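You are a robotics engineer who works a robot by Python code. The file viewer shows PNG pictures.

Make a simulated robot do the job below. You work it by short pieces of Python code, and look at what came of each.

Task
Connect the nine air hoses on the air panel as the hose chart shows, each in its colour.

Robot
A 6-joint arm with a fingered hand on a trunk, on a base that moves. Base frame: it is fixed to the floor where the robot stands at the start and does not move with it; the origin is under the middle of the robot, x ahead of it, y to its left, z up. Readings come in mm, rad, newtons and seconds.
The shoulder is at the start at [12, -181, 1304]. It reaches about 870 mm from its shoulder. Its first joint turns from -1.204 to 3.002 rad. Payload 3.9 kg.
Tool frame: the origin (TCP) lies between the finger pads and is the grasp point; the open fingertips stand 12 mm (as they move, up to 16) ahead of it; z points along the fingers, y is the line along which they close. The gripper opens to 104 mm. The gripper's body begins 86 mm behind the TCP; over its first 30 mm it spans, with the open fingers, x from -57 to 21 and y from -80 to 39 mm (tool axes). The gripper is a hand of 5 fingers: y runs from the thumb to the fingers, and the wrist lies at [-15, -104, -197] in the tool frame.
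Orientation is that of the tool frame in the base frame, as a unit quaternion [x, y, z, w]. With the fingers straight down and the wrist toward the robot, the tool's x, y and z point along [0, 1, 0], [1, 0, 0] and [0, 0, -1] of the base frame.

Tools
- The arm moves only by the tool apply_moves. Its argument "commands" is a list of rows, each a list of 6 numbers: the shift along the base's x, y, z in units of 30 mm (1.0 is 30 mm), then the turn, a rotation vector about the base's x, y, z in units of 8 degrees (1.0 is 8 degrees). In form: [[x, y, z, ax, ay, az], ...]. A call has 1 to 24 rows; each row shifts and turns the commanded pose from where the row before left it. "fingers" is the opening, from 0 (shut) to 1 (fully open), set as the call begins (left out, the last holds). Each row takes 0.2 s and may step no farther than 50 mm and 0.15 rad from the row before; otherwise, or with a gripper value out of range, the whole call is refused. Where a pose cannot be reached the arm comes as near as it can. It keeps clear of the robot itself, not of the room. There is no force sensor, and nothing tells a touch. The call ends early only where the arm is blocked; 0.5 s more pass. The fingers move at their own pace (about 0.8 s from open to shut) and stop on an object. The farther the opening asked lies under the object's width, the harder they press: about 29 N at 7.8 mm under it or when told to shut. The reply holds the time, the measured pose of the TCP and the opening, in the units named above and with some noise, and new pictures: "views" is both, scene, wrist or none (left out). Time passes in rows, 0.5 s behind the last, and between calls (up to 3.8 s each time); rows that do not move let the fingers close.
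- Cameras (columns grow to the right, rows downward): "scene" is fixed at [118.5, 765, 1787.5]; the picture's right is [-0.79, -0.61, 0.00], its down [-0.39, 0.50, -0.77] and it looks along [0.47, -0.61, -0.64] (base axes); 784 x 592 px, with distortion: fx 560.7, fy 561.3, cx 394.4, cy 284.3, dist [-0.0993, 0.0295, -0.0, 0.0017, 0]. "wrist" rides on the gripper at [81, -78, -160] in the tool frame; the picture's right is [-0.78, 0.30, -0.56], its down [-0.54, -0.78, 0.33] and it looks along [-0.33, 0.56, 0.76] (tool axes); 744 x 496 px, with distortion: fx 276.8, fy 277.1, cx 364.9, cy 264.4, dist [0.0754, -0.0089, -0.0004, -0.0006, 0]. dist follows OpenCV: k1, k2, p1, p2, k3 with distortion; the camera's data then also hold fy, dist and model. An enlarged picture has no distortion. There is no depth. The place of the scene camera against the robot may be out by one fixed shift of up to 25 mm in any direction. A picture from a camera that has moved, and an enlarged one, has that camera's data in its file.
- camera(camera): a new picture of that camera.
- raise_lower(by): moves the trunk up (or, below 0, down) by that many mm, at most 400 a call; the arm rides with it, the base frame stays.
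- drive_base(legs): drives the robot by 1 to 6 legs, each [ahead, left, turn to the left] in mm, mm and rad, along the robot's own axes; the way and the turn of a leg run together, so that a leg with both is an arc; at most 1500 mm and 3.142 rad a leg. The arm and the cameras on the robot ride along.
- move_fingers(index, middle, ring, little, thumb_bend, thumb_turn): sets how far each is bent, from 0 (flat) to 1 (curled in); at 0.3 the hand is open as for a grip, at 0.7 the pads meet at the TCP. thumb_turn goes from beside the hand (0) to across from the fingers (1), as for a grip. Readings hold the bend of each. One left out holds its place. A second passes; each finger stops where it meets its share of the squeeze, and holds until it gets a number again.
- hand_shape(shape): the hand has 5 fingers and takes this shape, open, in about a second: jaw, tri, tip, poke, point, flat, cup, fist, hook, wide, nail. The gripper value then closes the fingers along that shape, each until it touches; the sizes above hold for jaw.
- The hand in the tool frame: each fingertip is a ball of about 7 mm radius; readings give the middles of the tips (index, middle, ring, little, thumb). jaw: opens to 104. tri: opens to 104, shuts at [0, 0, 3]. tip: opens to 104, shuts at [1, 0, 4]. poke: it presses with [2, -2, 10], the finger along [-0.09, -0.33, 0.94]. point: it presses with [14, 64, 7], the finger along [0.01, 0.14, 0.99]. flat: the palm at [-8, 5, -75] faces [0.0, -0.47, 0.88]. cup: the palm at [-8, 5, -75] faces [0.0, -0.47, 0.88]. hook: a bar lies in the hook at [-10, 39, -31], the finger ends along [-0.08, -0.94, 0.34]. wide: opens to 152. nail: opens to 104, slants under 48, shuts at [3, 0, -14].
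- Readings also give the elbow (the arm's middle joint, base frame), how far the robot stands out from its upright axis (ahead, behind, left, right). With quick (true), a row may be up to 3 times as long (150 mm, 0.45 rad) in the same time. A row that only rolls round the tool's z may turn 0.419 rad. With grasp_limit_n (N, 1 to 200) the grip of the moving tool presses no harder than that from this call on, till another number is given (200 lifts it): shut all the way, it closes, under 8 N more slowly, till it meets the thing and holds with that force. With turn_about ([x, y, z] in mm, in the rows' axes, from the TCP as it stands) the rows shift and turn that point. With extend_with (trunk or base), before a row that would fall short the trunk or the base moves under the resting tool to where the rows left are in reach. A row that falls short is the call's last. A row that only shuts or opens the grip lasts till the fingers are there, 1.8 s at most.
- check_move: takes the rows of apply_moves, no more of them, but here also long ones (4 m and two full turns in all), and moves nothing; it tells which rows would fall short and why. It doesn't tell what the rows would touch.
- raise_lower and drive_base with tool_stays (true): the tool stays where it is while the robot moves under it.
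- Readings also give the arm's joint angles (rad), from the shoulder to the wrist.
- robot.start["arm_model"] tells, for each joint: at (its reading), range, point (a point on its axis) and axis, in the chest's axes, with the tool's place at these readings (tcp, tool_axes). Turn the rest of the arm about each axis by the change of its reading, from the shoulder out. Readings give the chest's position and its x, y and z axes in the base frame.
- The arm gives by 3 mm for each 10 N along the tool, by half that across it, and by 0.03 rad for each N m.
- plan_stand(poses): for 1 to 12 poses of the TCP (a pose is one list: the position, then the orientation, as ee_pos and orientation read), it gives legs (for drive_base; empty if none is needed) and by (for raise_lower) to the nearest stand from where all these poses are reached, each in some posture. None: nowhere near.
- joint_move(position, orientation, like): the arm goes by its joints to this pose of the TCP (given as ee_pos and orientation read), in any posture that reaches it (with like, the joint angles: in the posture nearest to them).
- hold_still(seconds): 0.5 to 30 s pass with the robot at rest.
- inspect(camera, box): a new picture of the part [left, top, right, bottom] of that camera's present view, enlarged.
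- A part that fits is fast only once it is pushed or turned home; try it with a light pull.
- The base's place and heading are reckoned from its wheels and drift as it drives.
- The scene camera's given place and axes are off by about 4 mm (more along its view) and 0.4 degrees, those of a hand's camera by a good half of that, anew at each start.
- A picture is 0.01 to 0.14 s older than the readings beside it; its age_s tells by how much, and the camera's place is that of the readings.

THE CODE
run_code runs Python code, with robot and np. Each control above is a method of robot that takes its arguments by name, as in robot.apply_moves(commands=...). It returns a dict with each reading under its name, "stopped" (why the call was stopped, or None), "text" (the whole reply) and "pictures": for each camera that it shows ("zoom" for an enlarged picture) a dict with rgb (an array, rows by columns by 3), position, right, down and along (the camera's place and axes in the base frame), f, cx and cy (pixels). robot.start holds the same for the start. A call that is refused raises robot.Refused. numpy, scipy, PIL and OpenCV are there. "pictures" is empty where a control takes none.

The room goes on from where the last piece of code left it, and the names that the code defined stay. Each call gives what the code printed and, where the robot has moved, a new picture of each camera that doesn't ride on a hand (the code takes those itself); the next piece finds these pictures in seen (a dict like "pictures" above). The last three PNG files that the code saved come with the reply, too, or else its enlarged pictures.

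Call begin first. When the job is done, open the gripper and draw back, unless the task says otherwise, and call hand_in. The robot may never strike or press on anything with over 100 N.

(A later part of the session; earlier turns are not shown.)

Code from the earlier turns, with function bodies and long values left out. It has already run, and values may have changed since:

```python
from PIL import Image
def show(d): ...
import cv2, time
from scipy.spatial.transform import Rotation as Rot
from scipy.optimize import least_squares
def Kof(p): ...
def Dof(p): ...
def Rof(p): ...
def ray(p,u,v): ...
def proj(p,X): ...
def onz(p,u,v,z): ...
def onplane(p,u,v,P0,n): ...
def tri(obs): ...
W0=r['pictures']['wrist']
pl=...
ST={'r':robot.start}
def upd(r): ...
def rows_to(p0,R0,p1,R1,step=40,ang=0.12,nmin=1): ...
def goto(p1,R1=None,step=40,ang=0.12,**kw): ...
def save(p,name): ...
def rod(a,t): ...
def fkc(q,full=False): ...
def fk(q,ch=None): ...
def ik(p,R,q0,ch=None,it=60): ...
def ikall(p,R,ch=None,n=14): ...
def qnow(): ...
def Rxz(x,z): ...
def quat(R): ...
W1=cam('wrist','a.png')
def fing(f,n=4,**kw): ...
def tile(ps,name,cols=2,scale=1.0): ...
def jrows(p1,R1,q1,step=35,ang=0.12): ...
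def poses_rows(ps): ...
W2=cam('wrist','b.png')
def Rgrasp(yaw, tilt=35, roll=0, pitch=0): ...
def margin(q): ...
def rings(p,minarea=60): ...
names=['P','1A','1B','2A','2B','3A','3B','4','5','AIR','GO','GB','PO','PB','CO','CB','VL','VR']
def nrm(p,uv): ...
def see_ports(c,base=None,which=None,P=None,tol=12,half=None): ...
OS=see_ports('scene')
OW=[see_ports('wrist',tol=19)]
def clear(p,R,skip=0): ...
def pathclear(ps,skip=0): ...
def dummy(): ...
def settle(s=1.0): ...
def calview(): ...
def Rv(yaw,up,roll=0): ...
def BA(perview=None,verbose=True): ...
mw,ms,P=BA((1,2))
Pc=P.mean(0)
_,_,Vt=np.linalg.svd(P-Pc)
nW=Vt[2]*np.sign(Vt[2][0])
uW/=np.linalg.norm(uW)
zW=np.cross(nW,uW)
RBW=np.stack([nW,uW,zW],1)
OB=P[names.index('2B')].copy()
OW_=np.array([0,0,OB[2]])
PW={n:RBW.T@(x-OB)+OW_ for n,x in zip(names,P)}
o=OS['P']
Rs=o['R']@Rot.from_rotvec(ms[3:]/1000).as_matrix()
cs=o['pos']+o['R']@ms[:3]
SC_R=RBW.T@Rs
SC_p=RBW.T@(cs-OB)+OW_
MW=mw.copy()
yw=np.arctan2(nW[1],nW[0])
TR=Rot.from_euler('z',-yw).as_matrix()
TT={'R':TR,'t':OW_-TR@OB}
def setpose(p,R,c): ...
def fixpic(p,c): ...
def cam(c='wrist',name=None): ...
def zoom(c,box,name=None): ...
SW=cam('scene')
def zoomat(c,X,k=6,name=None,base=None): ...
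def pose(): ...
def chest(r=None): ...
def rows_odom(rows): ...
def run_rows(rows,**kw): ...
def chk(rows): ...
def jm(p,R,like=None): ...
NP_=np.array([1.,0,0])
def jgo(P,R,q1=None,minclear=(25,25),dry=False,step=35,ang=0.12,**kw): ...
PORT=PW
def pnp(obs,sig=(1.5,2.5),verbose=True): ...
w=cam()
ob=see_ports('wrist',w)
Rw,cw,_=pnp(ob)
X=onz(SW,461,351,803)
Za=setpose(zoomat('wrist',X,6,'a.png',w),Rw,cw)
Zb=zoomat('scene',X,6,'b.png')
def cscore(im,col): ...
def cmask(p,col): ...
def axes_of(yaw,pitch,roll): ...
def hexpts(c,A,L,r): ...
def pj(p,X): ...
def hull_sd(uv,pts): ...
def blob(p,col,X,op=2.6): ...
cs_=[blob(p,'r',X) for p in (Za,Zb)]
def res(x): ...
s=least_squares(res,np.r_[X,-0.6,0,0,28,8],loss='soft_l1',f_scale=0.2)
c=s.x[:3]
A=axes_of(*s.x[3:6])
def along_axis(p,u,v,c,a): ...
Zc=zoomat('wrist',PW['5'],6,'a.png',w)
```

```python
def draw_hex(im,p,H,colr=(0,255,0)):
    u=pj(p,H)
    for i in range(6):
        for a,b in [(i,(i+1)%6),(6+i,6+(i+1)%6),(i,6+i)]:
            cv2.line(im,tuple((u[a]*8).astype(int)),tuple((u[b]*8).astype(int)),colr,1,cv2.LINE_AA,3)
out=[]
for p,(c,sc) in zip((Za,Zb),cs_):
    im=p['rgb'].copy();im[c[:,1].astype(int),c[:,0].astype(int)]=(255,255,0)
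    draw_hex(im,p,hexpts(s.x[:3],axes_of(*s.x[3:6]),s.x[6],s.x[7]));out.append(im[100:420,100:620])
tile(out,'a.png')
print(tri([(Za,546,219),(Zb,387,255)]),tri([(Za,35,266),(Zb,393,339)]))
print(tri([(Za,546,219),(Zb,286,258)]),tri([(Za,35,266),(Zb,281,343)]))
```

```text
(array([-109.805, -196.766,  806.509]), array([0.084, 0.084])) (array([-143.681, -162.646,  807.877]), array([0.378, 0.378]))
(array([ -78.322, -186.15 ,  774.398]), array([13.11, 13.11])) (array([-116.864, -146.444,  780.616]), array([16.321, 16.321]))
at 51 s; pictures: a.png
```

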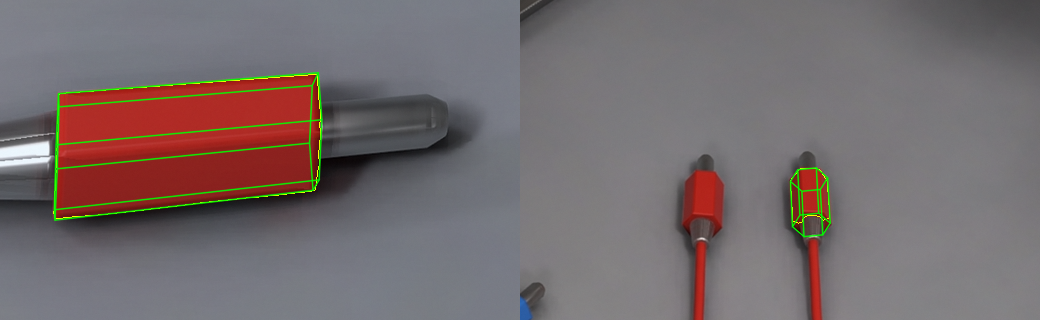

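```python
def hullpts(c,n=120):
    h=cv2.convexHull(c.astype(np.float32))[:,0].astype(float);h=np.vstack([h,h[:1]]);d=np.r_[0,np.cumsum(np.linalg.norm(np.diff(h,axis=0),axis=1))]
    t=np.linspace(0,d[-1],n,endpoint=False);q=np.stack([np.interp(t,d,h[:,0]),np.interp(t,d,h[:,1])],1)
    keep=np.array([np.min(np.linalg.norm(c-x,axis=1))<1.5 for x in q]);return q[keep]
hp=[hullpts(c) for c,_ in cs_]
def res(x):
    H=hexpts(x[:3],axes_of(*x[3:6]),x[6],x[7])
    return np.concatenate([(hull_sd(pj(p,H),h)+0.5)/s for p,(c,s),h in zip((Za,Zb),cs_,hp)])
s=least_squares(res,np.r_[s.x[:3],-0.8,0,0,24,7.5],loss='soft_l1',f_scale=0.2);print(s.x,np.std(s.fun))
LB,RB=24.,7.5;ZP=s.x[2]
def fit_table(pics,col,X,yaw0=None,z=None,free=False):
    z=z or ZP;B=[blob(p,col,np.array(X,float)) for p in pics]
    if any(b is None for b in B): return None
    hp=[hullpts(c) for c,_ in B]
    X0=onz(pics[0],*B[0][0].mean(0),z)
    def res(x):
        H=hexpts(np.r_[x[:2],z+(x[3] if free else 0)],axes_of(x[2],x[4] if free else 0,x[5] if free else 0),LB,RB)
        return np.concatenate([(hull_sd(pj(p,H),h)+0.5)/b[1] for p,b,h in zip(pics,B,hp)]+([[x[3]/20,x[4],x[5]/3]] if free else []))
    best=min((least_squares(res,np.r_[X0[:2],y,np.zeros(3 if free else 0)],loss='soft_l1',f_scale=0.3) for y in (np.radians([0,45,90,135]) if yaw0 is None else [np.radians(yaw0)])),key=lambda s:s.cost)
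    x=best.x;yaw=np.degrees(x[2])
    if yaw0 is not None: yaw=yaw0+(yaw-yaw0+90)%180-90
    return dict(c=np.r_[x[:2],z+(x[3] if free else 0)],yaw=yaw,pitch=np.degrees(x[4]) if free else 0,roll=np.degrees(x[5]) if free else 0,rms=np.sqrt(np.mean(best.fun**2)))
y0=dict(y1=5,y2=45,b1=-95,b2=-105,r1=-45,r2=135,r3=80,b3=155,k=-10)
PL={}
for n,(u,v) in pl.items():
    X=onz(SW,u,v,ZP);Z=zoomat('scene',X);f=fit_table([Z],n[0],X,y0[n[:-1]]);PL[n]=f;print(n,f)
for n,(u,v) in dict(t1=(91,457),t2=(470,231),t3=(656,336),t4=(400,590),pl=(222,432)).items(): print(n,onz(SW,u,v,800))
dummy()
```

```text
[-128.006 -178.083  806.523   -0.798    0.006    0.073   24.171    7.838] 0.4861541112391228
y1a {'c': array([ 64.617, 410.176, 806.523]), 'yaw': np.float64(-11.167952594302903), 'pitch': 0, 'roll': 0, 'rms': np.float64(0.5853035270832453)}
y1b {'c': array([ 55.937, 369.455, 806.523]), 'yaw': np.float64(-11.635034899313254), 'pitch': 0, 'roll': 0, 'rms': np.float64(1.8209213065629597)}
y2a {'c': array([-159.806,  169.489,  806.523]), 'yaw': np.float64(44.78911922043406), 'pitch': 0, 'roll': 0, 'rms': np.float64(0.5193810257287502)}
y2b {'c': array([-189.35 ,  199.795,  806.523]), 'yaw': np.float64(43.24955883143079), 'pitch': 0, 'roll': 0, 'rms': np.float64(0.6328040010167179)}
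b1a {'c': array([-46.664, -37.966, 806.523]), 'yaw': np.float64(-88.17036895324401), 'pitch': 0, 'roll': 0, 'rms': np.float64(0.5840110645537052)}
b1b {'c': array([-88.881, -41.218, 806.523]), 'yaw': np.float64(-82.88904259814092), 'pitch': 0, 'roll': 0, 'rms': np.float64(0.6164709458199686)}
b2a {'c': array([-230.81 , -147.479,  806.523]), 'yaw': np.float64(-93.0931867180128), 'pitch': 0, 'roll': 0, 'rms': np.float64(0.5933514676128866)}
b2b {'c': array([-273.966, -140.245,  806.523]), 'yaw': np.float64(-87.6779008489045), 'pitch': 0, 'roll': 0, 'rms': np.float64(0.5337295118462048)}
r1a {'c': array([ -99.408, -146.177,  806.523]), 'yaw': np.float64(-49.32405637622065), 'pitch': 0, 'roll': 0, 'rms': np.float64(0.6914004918852108)}
r1b {'c': array([-127.485, -178.547,  806.523]), 'yaw': np.float64(-46.288979188169634), 'pitch': 0, 'roll': 0, 'rms': np.float64(0.6201770683663074)}
r2a {'c': array([-322.459,  163.002,  806.523]), 'yaw': np.float64(135.99204621316682), 'pitch': 0, 'roll': 0, 'rms': np.float64(0.330180586482799)}
r2b {'c': array([-358.694,  135.972,  806.523]), 'yaw': np.float64(136.86284522159698), 'pitch': 0, 'roll': 0, 'rms': np.float64(0.364233326744468)}
r3a {'c': array([-296.619, -260.185,  806.523]), 'yaw': np.float64(80.38415834429753), 'pitch': 0, 'roll': 0, 'rms': np.float64(0.5790611034336898)}
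r3b {'c': array([-337.832, -251.128,  806.523]), 'yaw': np.float64(79.75486378648719), 'pitch': 0, 'roll': 0, 'rms': np.float64(0.5376985087568771)}
b3a {'c': array([-203.825, -369.628,  806.523]), 'yaw': np.float64(136.90695662221702), 'pitch': 0, 'roll': 0, 'rms': np.float64(0.47864632957708075)}
b3b {'c': array([-233.072, -405.596,  806.523]), 'yaw': np.float64(138.37230634367282), 'pitch': 0, 'roll': 0, 'rms': np.float64(0.6431685810382466)}
ka {'c': array([  38.59 , -487.465,  806.523]), 'yaw': np.float64(35.1191368738464), 'pitch': 0, 'roll': 0, 'rms': np.float64(1.8472647263190165)}
kb {'c': array([  -6.146, -467.014,  806.523]), 'yaw': np.float64(-30.141638785199703), 'pitch': 0, 'roll': 0, 'rms': np.float64(3.459726671875037)}
t1 [189.856 598.294 800.   ]
t2 [ 202.961 -592.754  800.   ]
t3 [-426.453 -586.054  800.   ]
t4 [-424.675  305.177  800.   ]
pl [ 62.584 360.431 800.   ]
at 51 s; pictures: none, as the robot has not moved
```

```python
W1f=fixpic(W1,'wrist');W2f=fixpic(W2,'wrist')
print('plate top right',tri([(SW,471,190),(W1f,376,59),(W2f,254,292)]))
print('plate bottom right',tri([(W1f,282,207),(fixpic(W0,'wrist'),153,139)]))
print('plate top left',onplane(SW,189,337,[48,0,0],[1,0,0]),'bottom left',onplane(SW,222,433,[48,0,0],[1,0,0]))
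print('chart',onplane(SW,437,79,[65,0,0],[1,0,0]),onplane(SW,228,149,[65,0,0],[1,0,0]))
print('black',tri([(SW,487.5,272),(W1f,313,250)]),tri([(SW,499,268.5),(W1f,325,268)]))
print('robot',TT['t'],chest())
for z in (850,900,950): print('trunk corner',onz(SW,636,425,z),onz(SW,665,340,z))
# top view of the table from the scene camera
def topview(name='a.png',box=(-440,200,-600,600),s=1.0,z=802,pics=None,grid=True):
    x0,x1,y0,y1=box;H=int((x1-x0)*s);Wd=int((y1-y0)*s)
    G=np.stack(np.meshgrid(x1-np.arange(H)/s,y1-np.arange(Wd)/s,indexing='ij'),-1).reshape(-1,2);G=np.c_[G,np.full(len(G),z)]
    out=np.zeros((H,Wd,3),np.uint8)
    if pics is None:
        uv=proj(SW,[[x,y,z] for x in (x0,x1) for y in (y0,y1)]);lo=np.maximum(uv.min(0),0);hi=np.minimum(uv.max(0),[784,592]);pics=[]
        nx=int(np.ceil((hi[0]-lo[0])/240));ny=int(np.ceil((hi[1]-lo[1])/180))
        for i in range(nx):
            for j in range(ny):
                c=lo+(hi-lo)*[(i+.5)/nx,(j+.5)/ny];c=np.clip(c,[130,98],[654,494]);pics.append(zoom('scene',[c[0]-130,c[1]-98,c[0]+130,c[1]+98]))
    for p in pics:
        u=pj(p,G).reshape(H,Wd,2).astype(np.float32);h,w_=p['rgb'].shape[:2];m=(u[...,0]>1)&(u[...,0]<w_-2)&(u[...,1]>1)&(u[...,1]<h-2)
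        out[m]=cv2.remap(p['rgb'],u[...,0],u[...,1],cv2.INTER_LINEAR)[m]
    raw=out.copy()
    if grid:
        for x in range(int(np.ceil(x0/100))*100,int(x1)+1,100):
            for y in range(int(np.ceil(y0/100))*100,int(y1)+1,100):
                cv2.drawMarker(out,(int((y1-y)*s),int((x1-x)*s)),(255,255,255),cv2.MARKER_CROSS,7,1)
            cv2.putText(out,str(x),(2,int((x1-x)*s)+4),0,0.4,(255,255,255),1)
        for y in range(int(np.ceil(y0/100))*100,int(y1)+1,100): cv2.putText(out,str(y),(int((y1-y)*s)-12,H-4),0,0.4,(255,255,255),1)
    if name: Image.fromarray(out).save(name)
    return raw
_=topview()
```

```text
plate top right (array([  42.393, -370.638, 1101.728]), array([0.722, 1.228, 1.829]))
plate bottom right (array([  39.718, -373.251,  818.753]), array([1.934, 1.934]))
plate top left [  48.     367.445 1097.608] bottom left [ 48.    365.23  816.071]
chart [  65.    -254.173 1392.601] [  65.     218.357 1395.848]
black (array([  23.939, -461.083,  809.945]), array([1.451, 1.451])) (array([  12.258, -498.431,  809.105]), array([1.739, 1.739]))
robot [-696.491 -187.033    0.   ] (array([-723.374, -193.696, 1303.8  ]), array([[ 0.987, -0.159,  0.009],
       [ 0.159,  0.987, -0.001],
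       [-0.009,  0.002,  1.   ]]))
trunk corner [-536.147 -253.241  850.   ] [-461.901 -530.322  850.   ]
trunk corner [-544.618 -208.81   900.   ] [-474.354 -471.028  900.   ]
trunk corner [-553.088 -164.378  950.   ] [-486.807 -411.734  950.   ]
at 51 s; pictures: a.png
```

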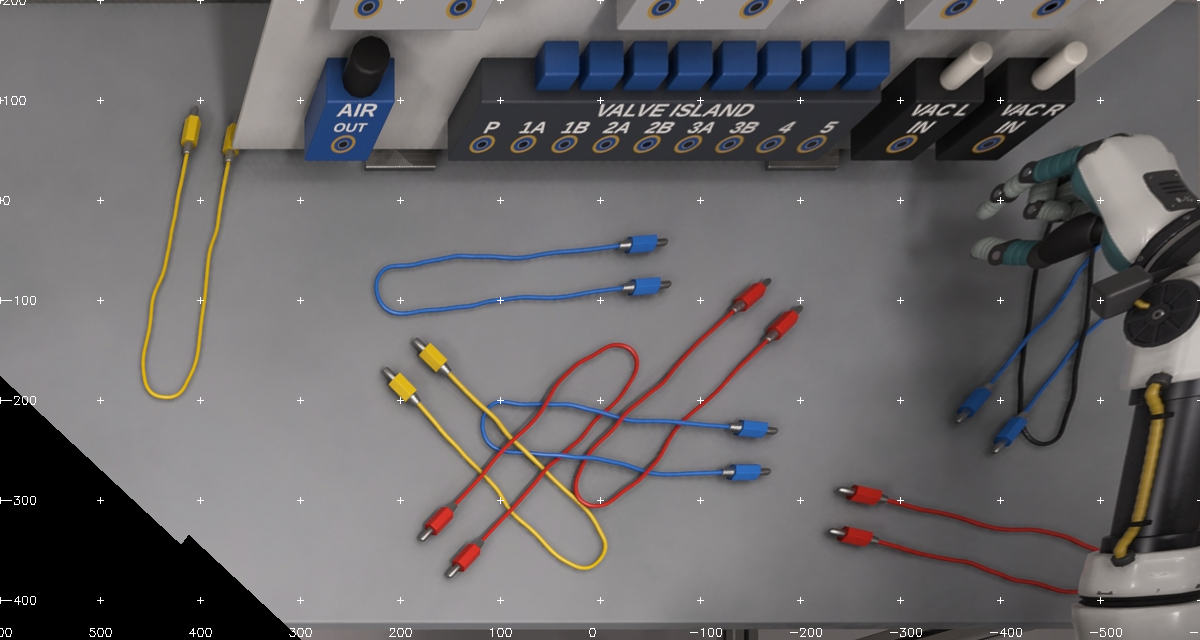

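```python
ZT=800.
BALL=np.array([0,0,3.3])
def tcp_for(ball,R): return np.array(ball,float)-R@BALL
C0=chest()
def chs(dx=0,dy=0,dz=0,dh=0):
    c,C=chest();Rz=Rot.from_euler('z',dh,degrees=True).as_matrix();b=base()[0]
    return (b+Rz@(c-b)+[dx,dy,dz],Rz@C)
def base():
    x,y,h=ST['r']['robot x, y, heading'];return TT['R']@np.array([x,y,0])+TT['t'],np.degrees(h+np.arctan2(TT['R'][1,0],TT['R'][0,0]))
qs=np.array([0.4,0.1,0,1.3,-0.7,-1.1,2.0])
def elbow(q,ch=None):
    c,C=ch or chest();return c+C@fkc(q,True)[3][2]
print(base())
for dz in (0,-80,-120,-160,-200):
  for dx in (0,30):
    ch=chs(dx,0,dz);R=Rgrasp(-15);q,ok=ik(tcp_for([10,-498,807],R),R,qs,ch);print(dz,dx,ok,q,elbow(q,ch))
for dz in (0,-80,-120,-160):
  for dy in (400,500,600):
    ch=chs(0,dy,dz,-9);R=Rgrasp(0,35,25);q,ok=ik(tcp_for([-14,152,875],R),R,qs,ch);print(dz,dy,ok,q,elbow(q,ch))
```

```text
(array([-696.221, -185.571,    0.   ]), np.float64(9.156558053027643))
0 0 False [ 1.123  0.109  0.     0.035 -1.17  -0.784  2.995] [-345.753 -347.027 1187.021]
0 30 False [ 0.931  0.091  0.     0.035 -1.031 -0.919  2.804] [-344.004 -345.552 1130.042]
-80 0 True [ 0.884  0.088  0.     0.383 -0.854 -1.134  2.473] [-382.599 -346.268 1036.838]
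-80 30 True [ 0.701  0.084  0.     0.727 -0.798 -1.252  2.353] [-390.955 -351.241  990.426]
-120 0 True [ 0.838  0.089  0.     0.61  -0.798 -1.258  2.33 ] [-391.277 -348.058  984.694]
-120 30 True [ 0.696  0.087  0.     0.873 -0.768 -1.35   2.249] [-392.124 -352.412  949.218]
-160 0 True [ 0.836  0.092  0.     0.75  -0.769 -1.354  2.228] [-391.676 -348.941  944.116]
-160 30 True [ 0.711  0.091  0.     0.98  -0.751 -1.437  2.161] [-388.446 -352.948  912.908]
-200 0 True [ 0.856  0.095  0.     0.847 -0.754 -1.436  2.144] [-387.67  -349.198  909.486]
-200 30 True [ 0.742  0.094  0.     1.06  -0.742 -1.515  2.082] [-381.321 -352.941  880.434]
0 400 True [ 0.789 -0.337  0.     0.62  -0.69  -1.07   2.319] [-443.161  145.222 1103.922]
0 500 True [ 0.722 -0.182  0.     0.812 -0.507 -1.103  2.118] [-448.354  195.469 1078.433]
0 600 True [ 0.722 -0.006  0.     0.846 -0.314 -1.086  1.98 ] [-444.705  237.584 1074.404]
-80 400 True [ 0.792 -0.375  0.     0.882 -0.657 -1.295  2.166] [-445.83   157.002 1027.541]
-80 500 True [ 0.747 -0.203  0.     1.037 -0.482 -1.331  2.007] [-443.694  202.253 1005.323]
-80 600 True [ 0.746 -0.007  0.     1.073 -0.287 -1.327  1.902] [-439.16   238.018 1000.302]
-120 400 True [ 0.822 -0.39   0.     0.959 -0.65  -1.39   2.114] [-441.178  161.515  996.219]
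-120 500 True [ 0.784 -0.21   0.     1.108 -0.478 -1.429  1.967] [-436.282  204.869  974.554]
-120 600 True [ 0.783 -0.007  0.     1.144 -0.281 -1.429  1.872] [-431.211  238.148  969.281]
-160 400 True [ 0.867 -0.401  0.     1.012 -0.644 -1.478  2.073] [-434.051  164.975  968.237]
-160 500 True [ 0.832 -0.216  0.     1.156 -0.476 -1.52   1.933] [-426.709  206.861  947.072]
-160 600 True [ 0.831 -0.007  0.     1.193 -0.278 -1.523  1.845] [-421.086  238.233  941.738]
at 51 s; pictures: none, as the robot has not moved
```

```python
r=jgo([-150,-450,1060],Rgrasp(-15))
print(qnow(),chest()[0])
for k in range(2):
    r=upd(robot.raise_lower(by=-55));print(r['ee_pos'],r['chest position'],r['chest axes'],r['elbow'],r['stands out'],r['stopped'])
```

```text
[ 0.485 -0.073  0.     1.721 -0.932 -1.81   1.81 ] [-723.192 -193.565 1303.8  ]
[498.3, -345.7, 1005.9] [-19.7, -2.3, 1248.9] [[0.9995, 0.0001, -0.0312], [0.0, 1.0, 0.0018], [0.0312, -0.0018, 0.9995]] [192.7, -154.6, 970.0] [518.0, 284.0, 284.0, 381.0] None
[498.4, -346.6, 950.9] [-10.8, -1.7, 1193.2] [[0.9976, 0.0001, -0.0692], [0.0, 1.0, 0.0019], [0.0692, -0.0019, 0.9976]] [197.9, -154.5, 906.9] [518.0, 284.0, 284.0, 381.0] None
at 57 s; pictures: scene
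```

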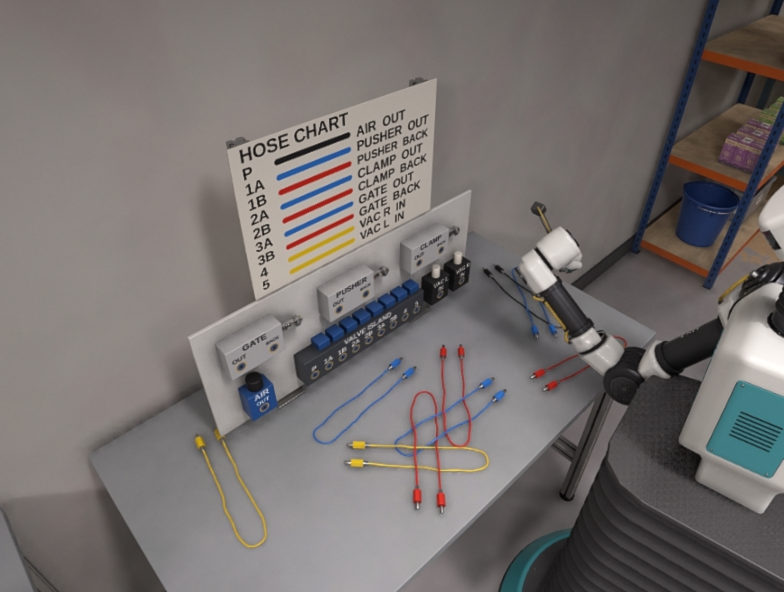

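```python
def elb_ok(q0,q1):
    E=np.array([elbow(q0+(q1-q0)*s) for s in np.linspace(0,1,12)]);return min([e[2] if e[0]>-520 else 2000 for e in E])
def jgo(P,R,q1=None,minclear=(25,25),dry=False,step=35,ang=0.12,**kw):
    P=np.array(P,float)
    if q1 is None:
        q1,ok=ik(P,R,qnow())
        if not ok or q1[5]*qnow()[5]<0:
            s=[q for q in ikall(P,R) if q[5]*qnow()[5]>0 and q[1]<1.5]
            if not s: print('no ik');return None
            q1=min(s,key=lambda q:np.abs(q-qnow()).sum())
    rows,ps=jrows(P,R,q1,step,ang);c=pathclear(ps[1:]);e=elb_ok(qnow(),q1)
    if dry or c[0]<minclear[0] or c[1]<minclear[1] or e<880: print('clear',c,'elbow',e,'q',q1,len(rows),'NOT MOVED');return None
    t=chk(rows)
    if not t.startswith('every row'): print(t.split('\n')[0][:400],'q',q1);return None
    return run_rows(rows,**kw)
R=Rgrasp(-15)
r=jgo(tcp_for([-30,-490,875],R),R,minclear=(25,0),fingers=0.27)
settle(1);w=cam('wrist','a.png');Za=zoomat('wrist',[15,-480,ZP],4,'b.png',w);Zb=zoomat('scene',[15,-480,ZP],6,'c.png')
print(pose()[0],qnow(),ST['r']['width'])
```

```text
[ -31.831 -488.607  878.3  ] [ 0.693  0.066  0.     1.201 -0.768 -1.546  2.073] 28.9
at 60 s; pictures: scene, a.png, b.png, c.png
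```

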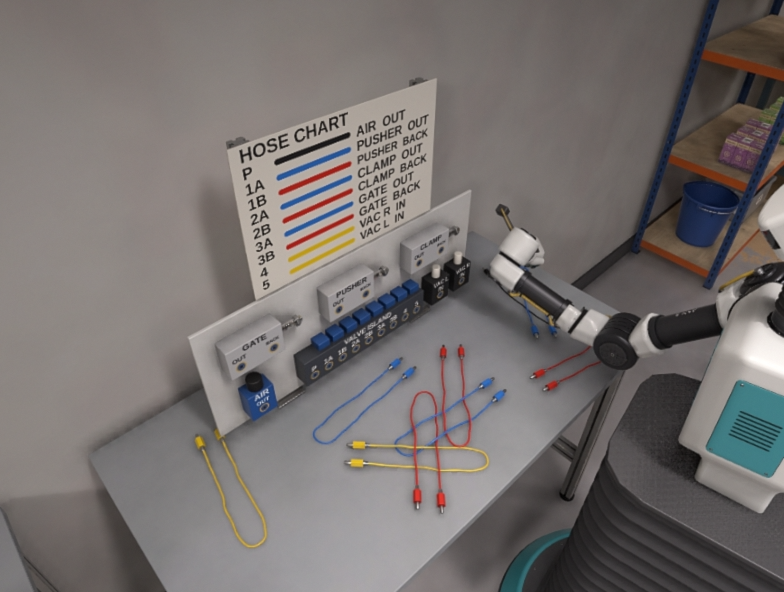

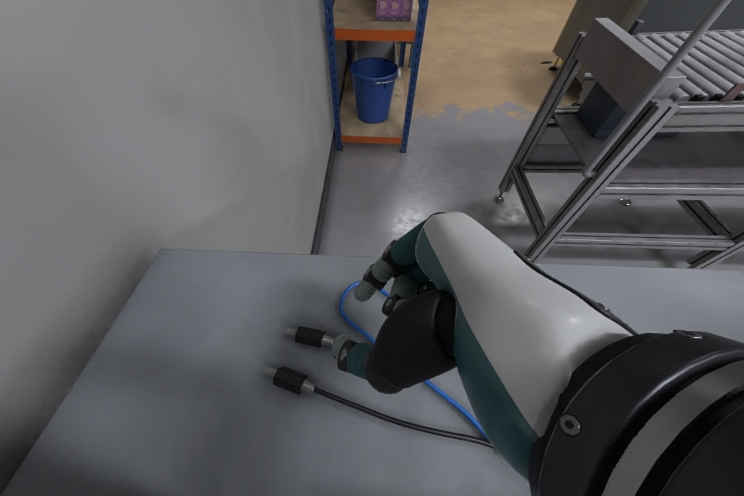

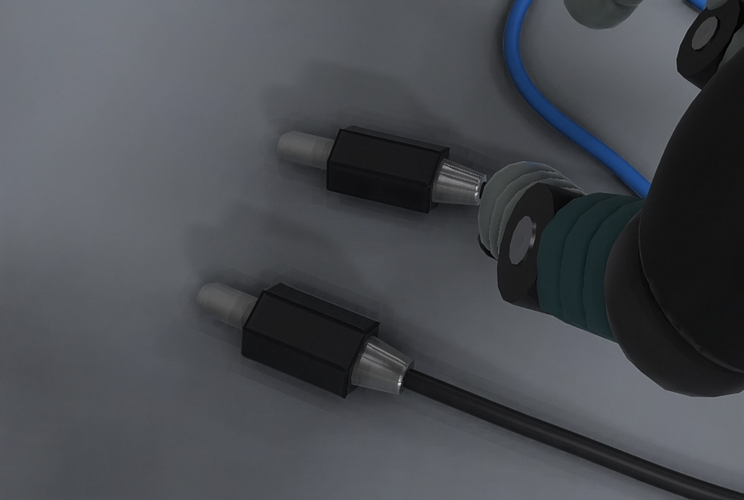

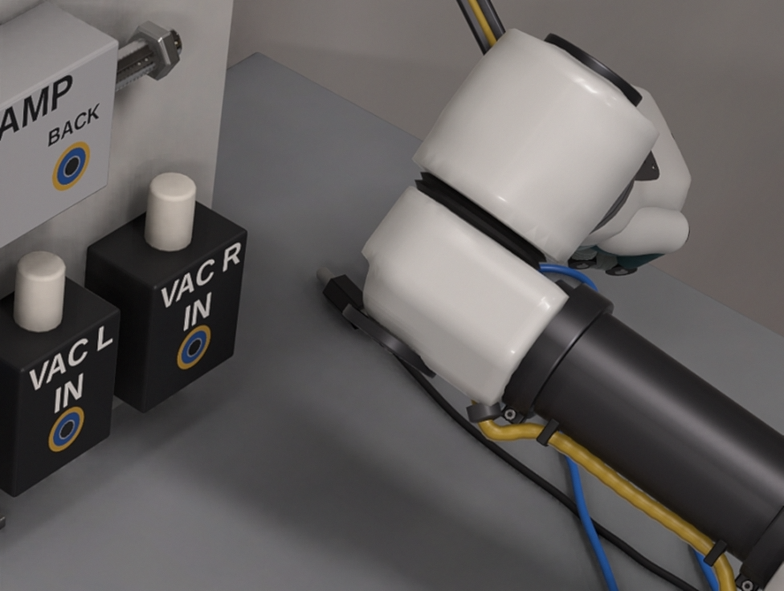

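```python
def overlay(p,f,crop=None):
    im=p['rgb'].copy();A=axes_of(*np.radians([f['yaw'],f['pitch'],f['roll']]));draw_hex(im,p,hexpts(f['c'],A,LB,RB))
    u=pj(p,f['c']+A[:,0]*26)[0];cv2.circle(im,(int(u[0]),int(u[1])),3,(255,0,255),-1);return im
print(Za['rgb'][170,385],Za['rgb'][135,380],Za['rgb'][215,380],Za['rgb'][110,380])
fb=fit_table([Za],'k',[12,-498,ZP],-15);fa=fit_table([Za],'k',[24,-461,ZP],-15);print(fb,fa)
print(onz(Za,279,145,ZP),onz(Za,484,190,ZP),onz(Za,197,292,ZP),onz(Za,405,378,ZP))
Image.fromarray(overlay(Za,fb)).save('a.png')
def armpts(q,ch=None):
    c,C=ch or chest();p,R,ax,pt=fkc(q,True);return c+pt@C.T,ax@C.T
R=Rgrasp(fb['yaw']);q,ok=ik(tcp_for(fb['c'],R),R,qnow());pt,ax=armpts(q);print(q,pt,ax[4])
pt,ax=armpts(qnow());print(pt[4],ax[4]);
for t in (-100,-50,0,50,100): print(t,pj(Zb,pt[4]+ax[4]*t))
```

```text
[25 24 27] [34 34 36] [53 56 59] [72 73 77]
{'c': array([  14.117, -499.224,  806.523]), 'yaw': np.float64(-12.484800846889357), 'pitch': 0, 'roll': 0, 'rms': np.float64(0.8884245094009906)} {'c': array([  24.371, -461.955,  806.523]), 'yaw': np.float64(-17.95017267368206), 'pitch': 0, 'roll': 0, 'rms': np.float64(0.5865308963917206)}
[  39.708 -503.901  806.523] [  -8.834 -495.509  806.523] [  50.218 -470.256  806.523] [   3.154 -455.182  806.523]
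[ 0.799  0.103  0.     0.771 -0.762 -1.265  2.252] [[-648.899 -288.042 1192.057]
 [-637.787 -356.852 1192.196]
 [-393.896 -352.468  966.619]
 [-299.323 -346.708  930.28 ]
 [ -87.833 -369.733  962.193]
 [ -70.317 -407.54   926.196]] [ 0.108 -0.659  0.744]
[-127.392 -348.332 1032.696] [-0.091 -0.697  0.712]
-100 [[375.777 356.779]]
-50 [[452.89  252.478]]
0 [[530.818 147.076]]
50 [[609.572  40.555]]
100 [[689.166 -67.102]]
at 60 s; pictures: a.png
```

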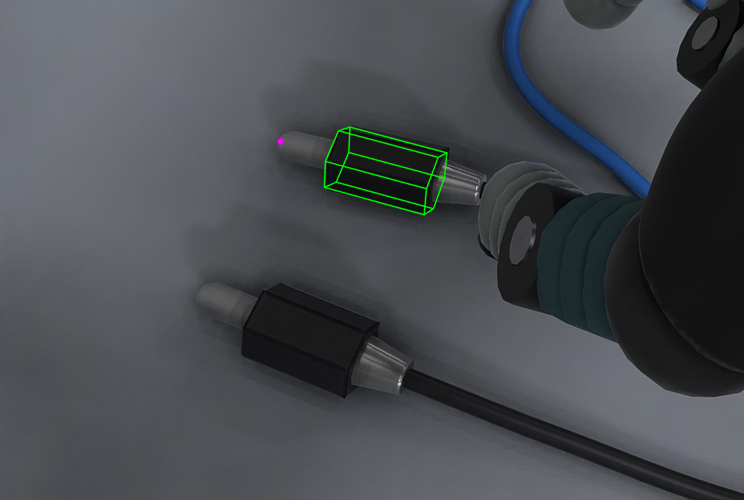

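```python
w0=robot.start['pictures']['wrist']
Rn=np.array([[-0.777,0.296,-0.556],[-0.534,-0.777,0.332],[-0.333,0.555,0.762]]).T
U,_,V=np.linalg.svd(Rn);Rn=U@V
CAMT_R=Rn@Rot.from_rotvec(MW[3:]/1000).as_matrix();CAMT_p=np.array([81,-77.6,-159.8])+Rn@MW[:3]
def toolpose(w):
    R=Rof(w)@CAMT_R.T;return w['position']-R@CAMT_p,R
def intool(p): return setpose(p,CAMT_R,CAMT_p)
def rel(dp,dR=None,step=15,ang=0.08,**kw):
    rows=rows_to(np.zeros(3),np.eye(3),dp,np.eye(3) if dR is None else dR,step,ang);return run_rows(rows,**kw)
def tips_on(im,p):
    pt=intool(p)
    for k in (0,4):
        t=np.array(ST['r']['fingertips'][k]);u=pj(pt,t)[0];rr=7*pt['f']/((t-pt['position'])@pt['along'])
        cv2.circle(im,(int(u[0]),int(u[1])),int(rr),(255,255,0),1,cv2.LINE_AA)
    return im
R=Rgrasp(-10.5);a=np.array([np.cos(np.radians(-10.5)),np.sin(np.radians(-10.5)),0])
G=np.array([14.1,-499.5,807.3])-1.5*a
p,Rr=toolpose(w);print(p,pose()[0])
r=rel(tcp_for(G+[0,0,22],R)-p,R@Rr.T);settle(1)
w=cam();Za=zoom('wrist',[290,270,414,353]);p,Rr=toolpose(w);print(p+Rr@BALL,G,pose()[0]-p)
Image.fromarray(tips_on(Za['rgb'].copy(),Za)).save('a.png')
```

```text
[ -31.983 -487.803  878.665] [ -31.831 -488.607  878.3  ]
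[  14.418 -498.635  827.801] [  12.625 -499.227  807.3  ] [-1.457 -0.921 -0.205]
at 62 s; pictures: scene, a.png
```

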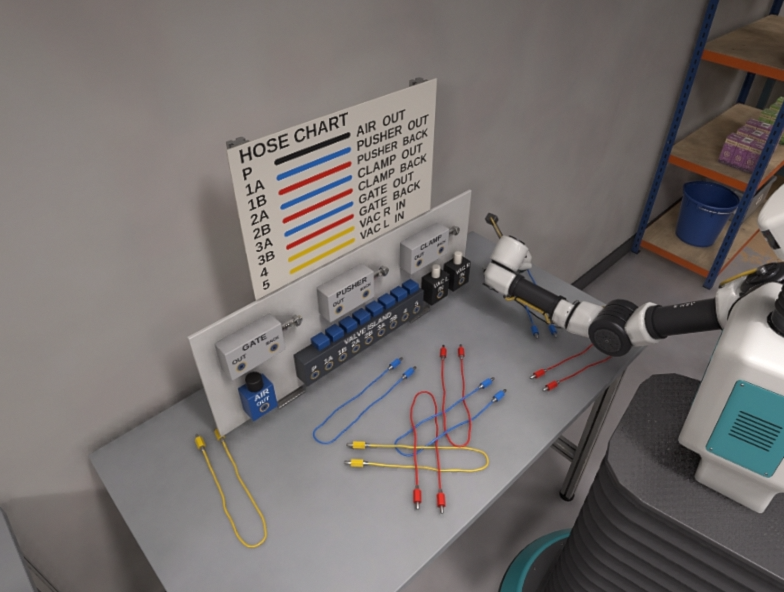

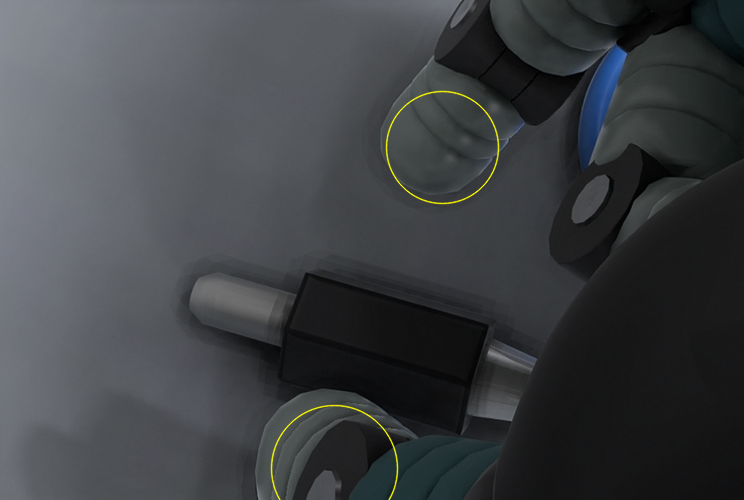

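```python
CAMT_p=CAMT_p+CAMT_R@[0.9,1.1,0]
p,Rr=toolpose(w);d=G-(p+Rr@BALL);print(d)
r=rel(d,step=6);settle(0.5)
w=cam();Z1=zoom('wrist',[290,270,414,353]);p,Rr=toolpose(w);print(p+Rr@BALL,pose()[0]-p,ST['r']['fingertips'])
i1=tips_on(Z1['rgb'].copy(),Z1)
r=fing(0,3);print(r['width'],r['fingertips'],r['bend'])
Z2=zoom('wrist',[290,270,414,353]);tile([i1,tips_on(Z2['rgb'].copy(),Z2)],'a.png')
```

```text
[ -2.792   0.207 -21.122]
[  11.249 -499.425  810.782] [-0.69   0.392 -1.879] [[-0.1, 20.0, 3.5], [-9.0, -4.4, -47.4], [-25.1, -7.0, -55.4], [-37.0, -8.0, -61.6], [0.7, -20.8, 4.0]]
12.7 [[1.4, 11.6, 3.1], [-8.7, -2.4, -49.7], [-24.5, -6.6, -57.4], [-36.4, -6.7, -63.4], [1.4, -11.1, 1.5]] [0.67, 0.94, 0.96, 0.97, 0.66, 1.0]
at 65 s; pictures: scene, a.png
```

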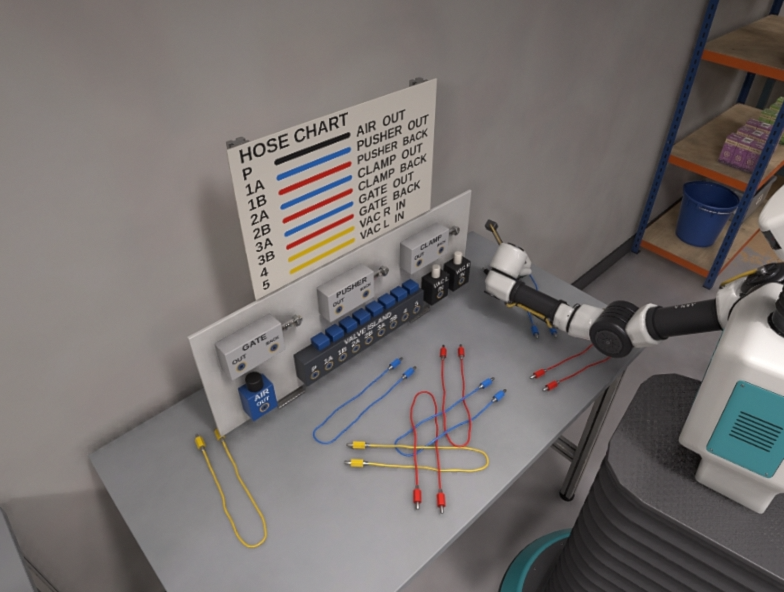

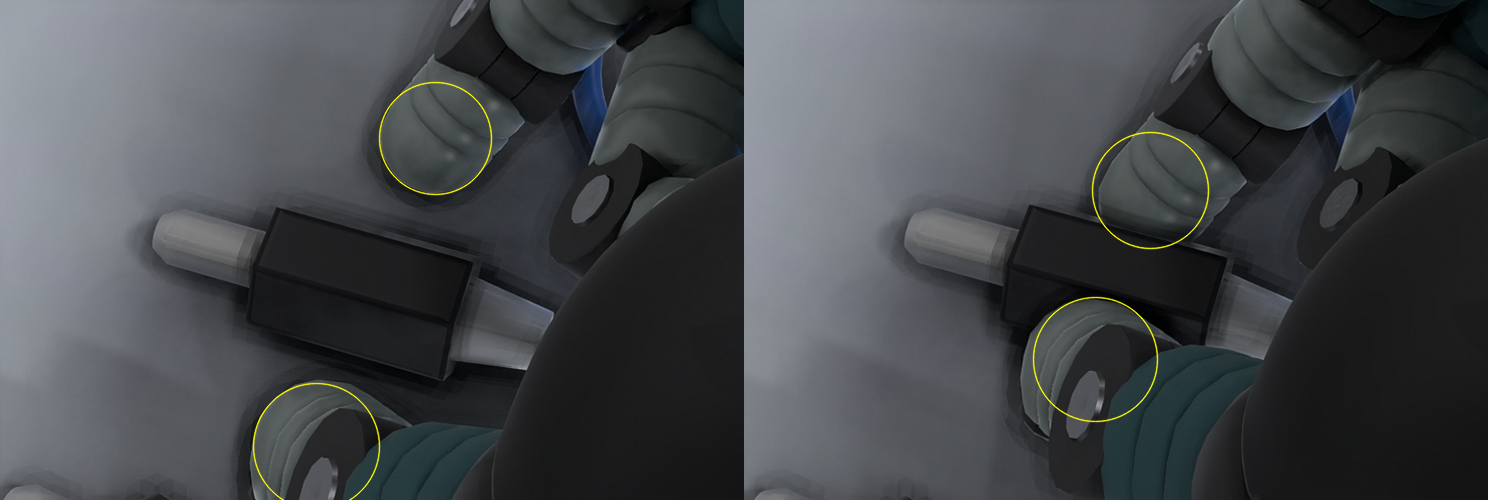

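```python
r=rel([0,0,24],step=6);Z3=zoom('wrist',[290,270,414,353]);print(r['width'],r['fingertips'])
r=rel([-60,0,60],step=12);Z4=zoom('wrist',[290,270,414,353]);print(r['width'],r['fingertips'])
tile([Z3,Z4],'a.png')
```

```text
0.0 [[1.4, 8.5, 5.5], [-8.2, -3.6, -48.1], [-24.8, -7.5, -55.8], [-36.8, -8.7, -61.5], [0.9, -6.4, 2.8]]
0.0 [[4.7, -14.3, -4.8], [-7.9, -0.1, -55.8], [-24.8, -4.3, -65.9], [-37.7, -6.9, -69.7], [-6.3, 10.4, -5.2]]
at 68 s; pictures: scene, a.png
```

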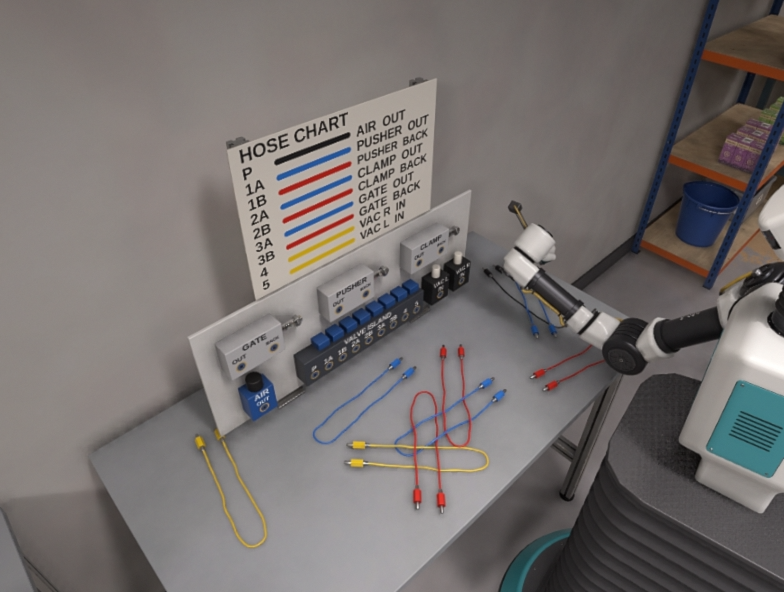

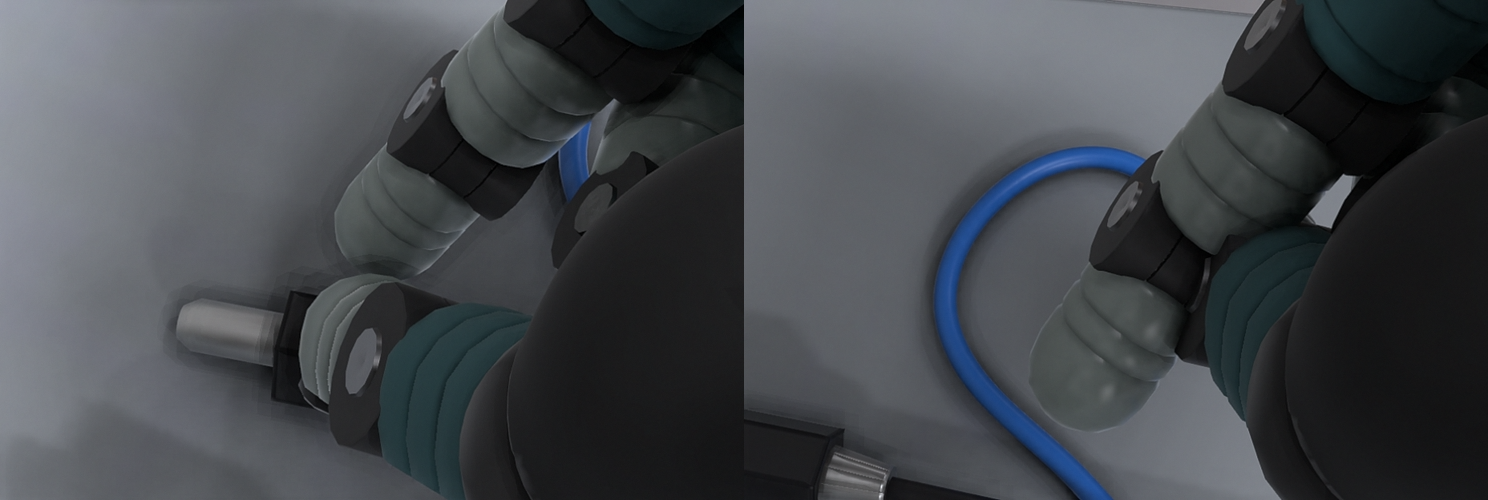

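```python
r=fing(0.6,2);r=fing(0.27,3);print(r['fingertips'])
def ballpos(w=None):
    w=w or cam();p,Rr=toolpose(w);pe,Re=pose();return p+Rr@BALL,pe+Re@BALL
settle(0.5);w=cam();Za=zoomat('wrist',[15,-490,ZP],5,None,w);fb=fit_table([Za],'k',[14,-499,ZP],-10);print(fb)
Image.fromarray(overlay(Za,fb)).save('a.png')
print(ballpos(w))
```

```text
[[-0.3, 19.9, 4.3], [-8.8, -3.5, -46.8], [-25.6, -7.2, -54.8], [-35.6, -8.5, -62.1], [0.2, -21.3, 3.3]]
{'c': array([  11.213, -499.875,  806.523]), 'yaw': np.float64(-5.99849384755565), 'pitch': 0, 'roll': 0, 'rms': np.float64(0.9875061136292712)}
(array([ -50.815, -499.386,  891.852]), array([ -49.397, -499.785,  890.996]))
at 72 s; pictures: scene, a.png
```

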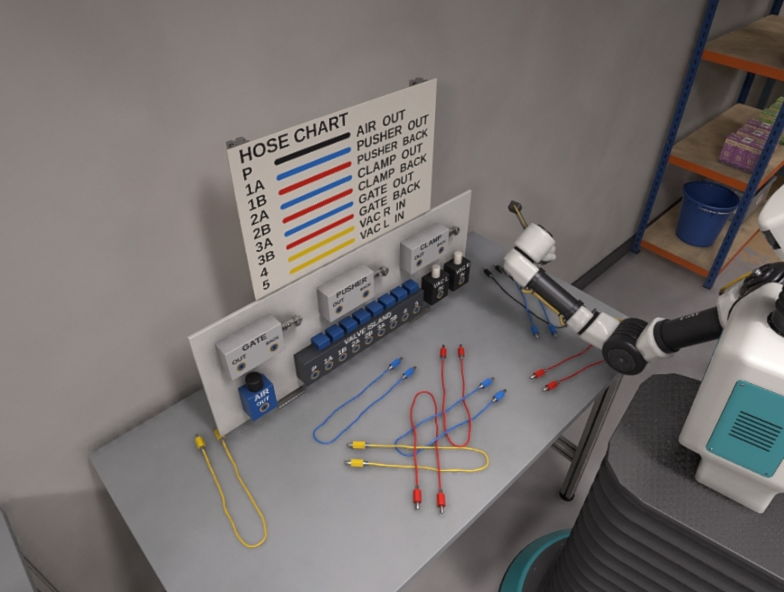

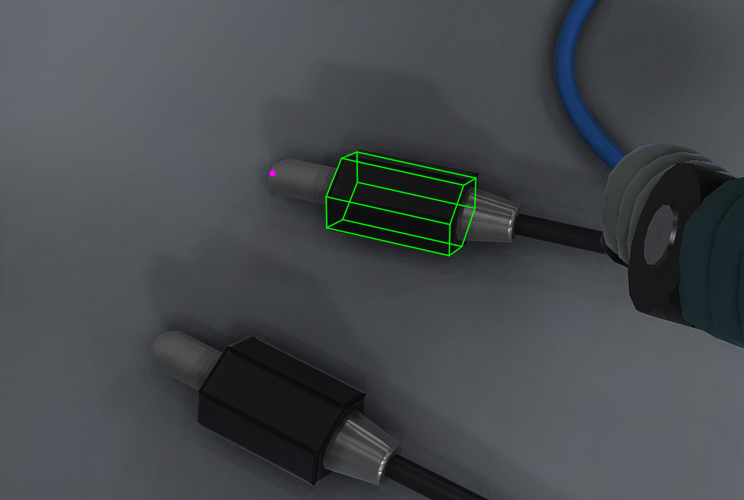

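```python
t1=onz(Za,270,174,ZP);t2=onz(Za,514,224,ZP);a=(t1-t2)/np.linalg.norm(t1-t2);yaw=np.degrees(np.arctan2(a[1],a[0]));c=t1-26*a;print(c,yaw)
R=Rgrasp(yaw);G=c-1.5*a;G[2]=818
p,Rr=toolpose(w)
r=rel(tcp_for(G+[0,0,15],R)-p,R@Rr.T);r=rel([0,0,-15],step=5);settle(0.5)
def tiltof(Rr): 
    y=Rr[:,1];return np.degrees(np.arcsin(Rr[2,0])),np.degrees(np.arcsin(y[2]))
for k in range(9):
    w=cam();print(-1.5*k,*ballpos(w),np.round(tiltof(toolpose(w)[1]),2),ST['r']['fingertips'][0],ST['r']['fingertips'][4],ST['r']['fingertips'][2])
    if k<8: r=rel([0,0,-1.5]);settle(0.5)
Z1=zoom('wrist',[290,270,414,353]);Image.fromarray(tips_on(Z1['rgb'].copy(),Z1)).save('a.png')
```

```text
[  11.602 -500.144  806.523] -5.037917125594988
-0.0 [  12.641 -500.736  818.151] [  10.725 -499.015  816.71 ] [35.32 -0.13] [-0.3, 19.9, 4.3] [-0.6, -21.7, 2.7] [-25.6, -7.2, -54.8]
-1.5 [  13.359 -500.103  816.564] [   9.945 -500.457  815.61 ] [35.38 -0.14] [-0.3, 19.9, 4.3] [-0.6, -21.7, 2.7] [-25.6, -7.2, -54.8]
-3.0 [  12.681 -499.581  814.805] [  10.63  -498.422  814.11 ] [35.44 -0.13] [-0.3, 19.9, 4.3] [-0.6, -21.7, 2.7] [-25.6, -7.2, -54.8]
-4.5 [  11.775 -501.911  814.162] [  10.212 -499.604  813.91 ] [35.41 -0.08] [-0.3, 19.9, 4.3] [-0.6, -21.7, 2.7] [-25.6, -7.2, -54.8]
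-6.0 [  13.244 -500.1    811.348] [  10.244 -499.801  810.01 ] [35.34 -0.14] [-0.3, 19.9, 4.3] [-0.6, -21.7, 2.7] [-25.6, -7.2, -54.8]
-7.5 [  12.661 -500.759  810.501] [  11.215 -499.544  810.21 ] [35.44 -0.21] [-0.3, 19.9, 4.3] [-0.7, -21.7, 4.0] [-25.6, -7.2, -54.8]
-9.0 [  12.97  -499.271  809.612] [  11.065 -499.171  809.819] [35.44 -0.05] [0.7, 21.6, 4.2] [-0.8, -20.6, 1.4] [-25.6, -7.2, -54.8]
-10.5 [  12.887 -501.809  810.635] [  11.01  -500.087  810.118] [35.54 -0.15] [0.7, 21.6, 4.2] [0.0, -22.1, 3.1] [-25.6, -7.2, -54.8]
-12.0 [  13.537 -500.844  809.588] [  10.395 -499.368  809.021] [35.69 -0.17] [1.6, 18.1, 3.8] [1.3, -19.7, 3.0] [-24.4, -6.6, -56.9]
at 83 s; pictures: scene, a.png
```

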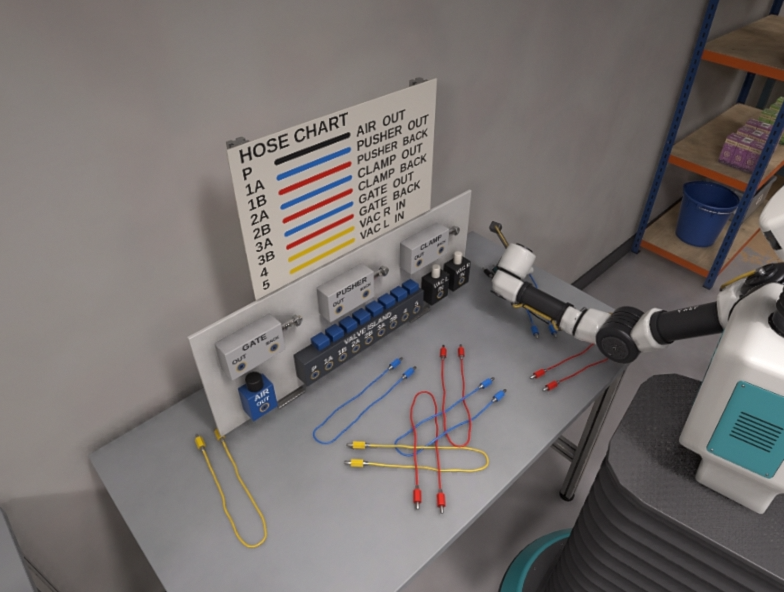

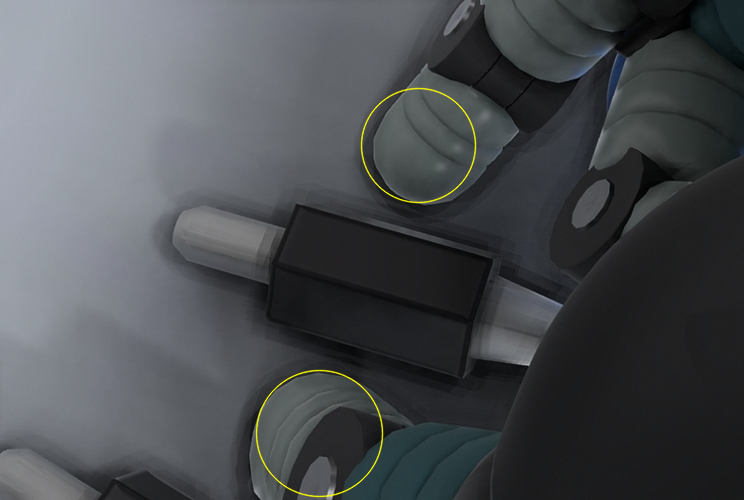

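```python
r=rel([0,0,30],step=10);r=rel([-90,0,70],step=30)
r=jgo([-130,-330,930],Rv(20,20,20),fingers=0.14);settle(1.5)
w=cam();ob=see_ports('wrist',w);Rw,cw,_=pnp(ob);w=setpose(w,Rw,cw)
p,Rr=toolpose(w);print(p,pose()[0]);ft=np.array(ST['r']['fingertips']);print(ft)
Z1=setpose(zoom('wrist',[290,270,414,353]),Rw,cw);Z2=zoomat('scene',p+Rr@[0,0,-10],12)
i2=Z2['rgb'].copy()
for k in (0,4):
    X=p+Rr@ft[k];u=pj(Z2,X)[0];cv2.circle(i2,(int(u[0]),int(u[1])),int(7*Z2['f']/((X-Z2['position'])@Z2['along'])),(255,255,0),1,cv2.LINE_AA)
tile([tips_on(Z1['rgb'].copy(),Z1),i2],'a.png');print(Z2['f']/((p-Z2['position'])@Z2['along']))
```

```text
pnp ['3B', '3A', '5', '4', 'CB', 'VR', 'VL'] [ 0.218 -0.629  0.356  0.345 -0.218 -1.614] cost 0.9
[-129.443 -327.959  933.325] [-130.861 -327.31   931.3  ]
[[  1.2  14.2   3.8]
 [ -8.5  -3.7 -46.1]
 [-24.4  -6.6 -56.9]
 [-35.6  -8.5 -62.1]
 [ -0.2 -14.7   3. ]]
4.983169331057781
at 91 s; pictures: scene, a.png
```

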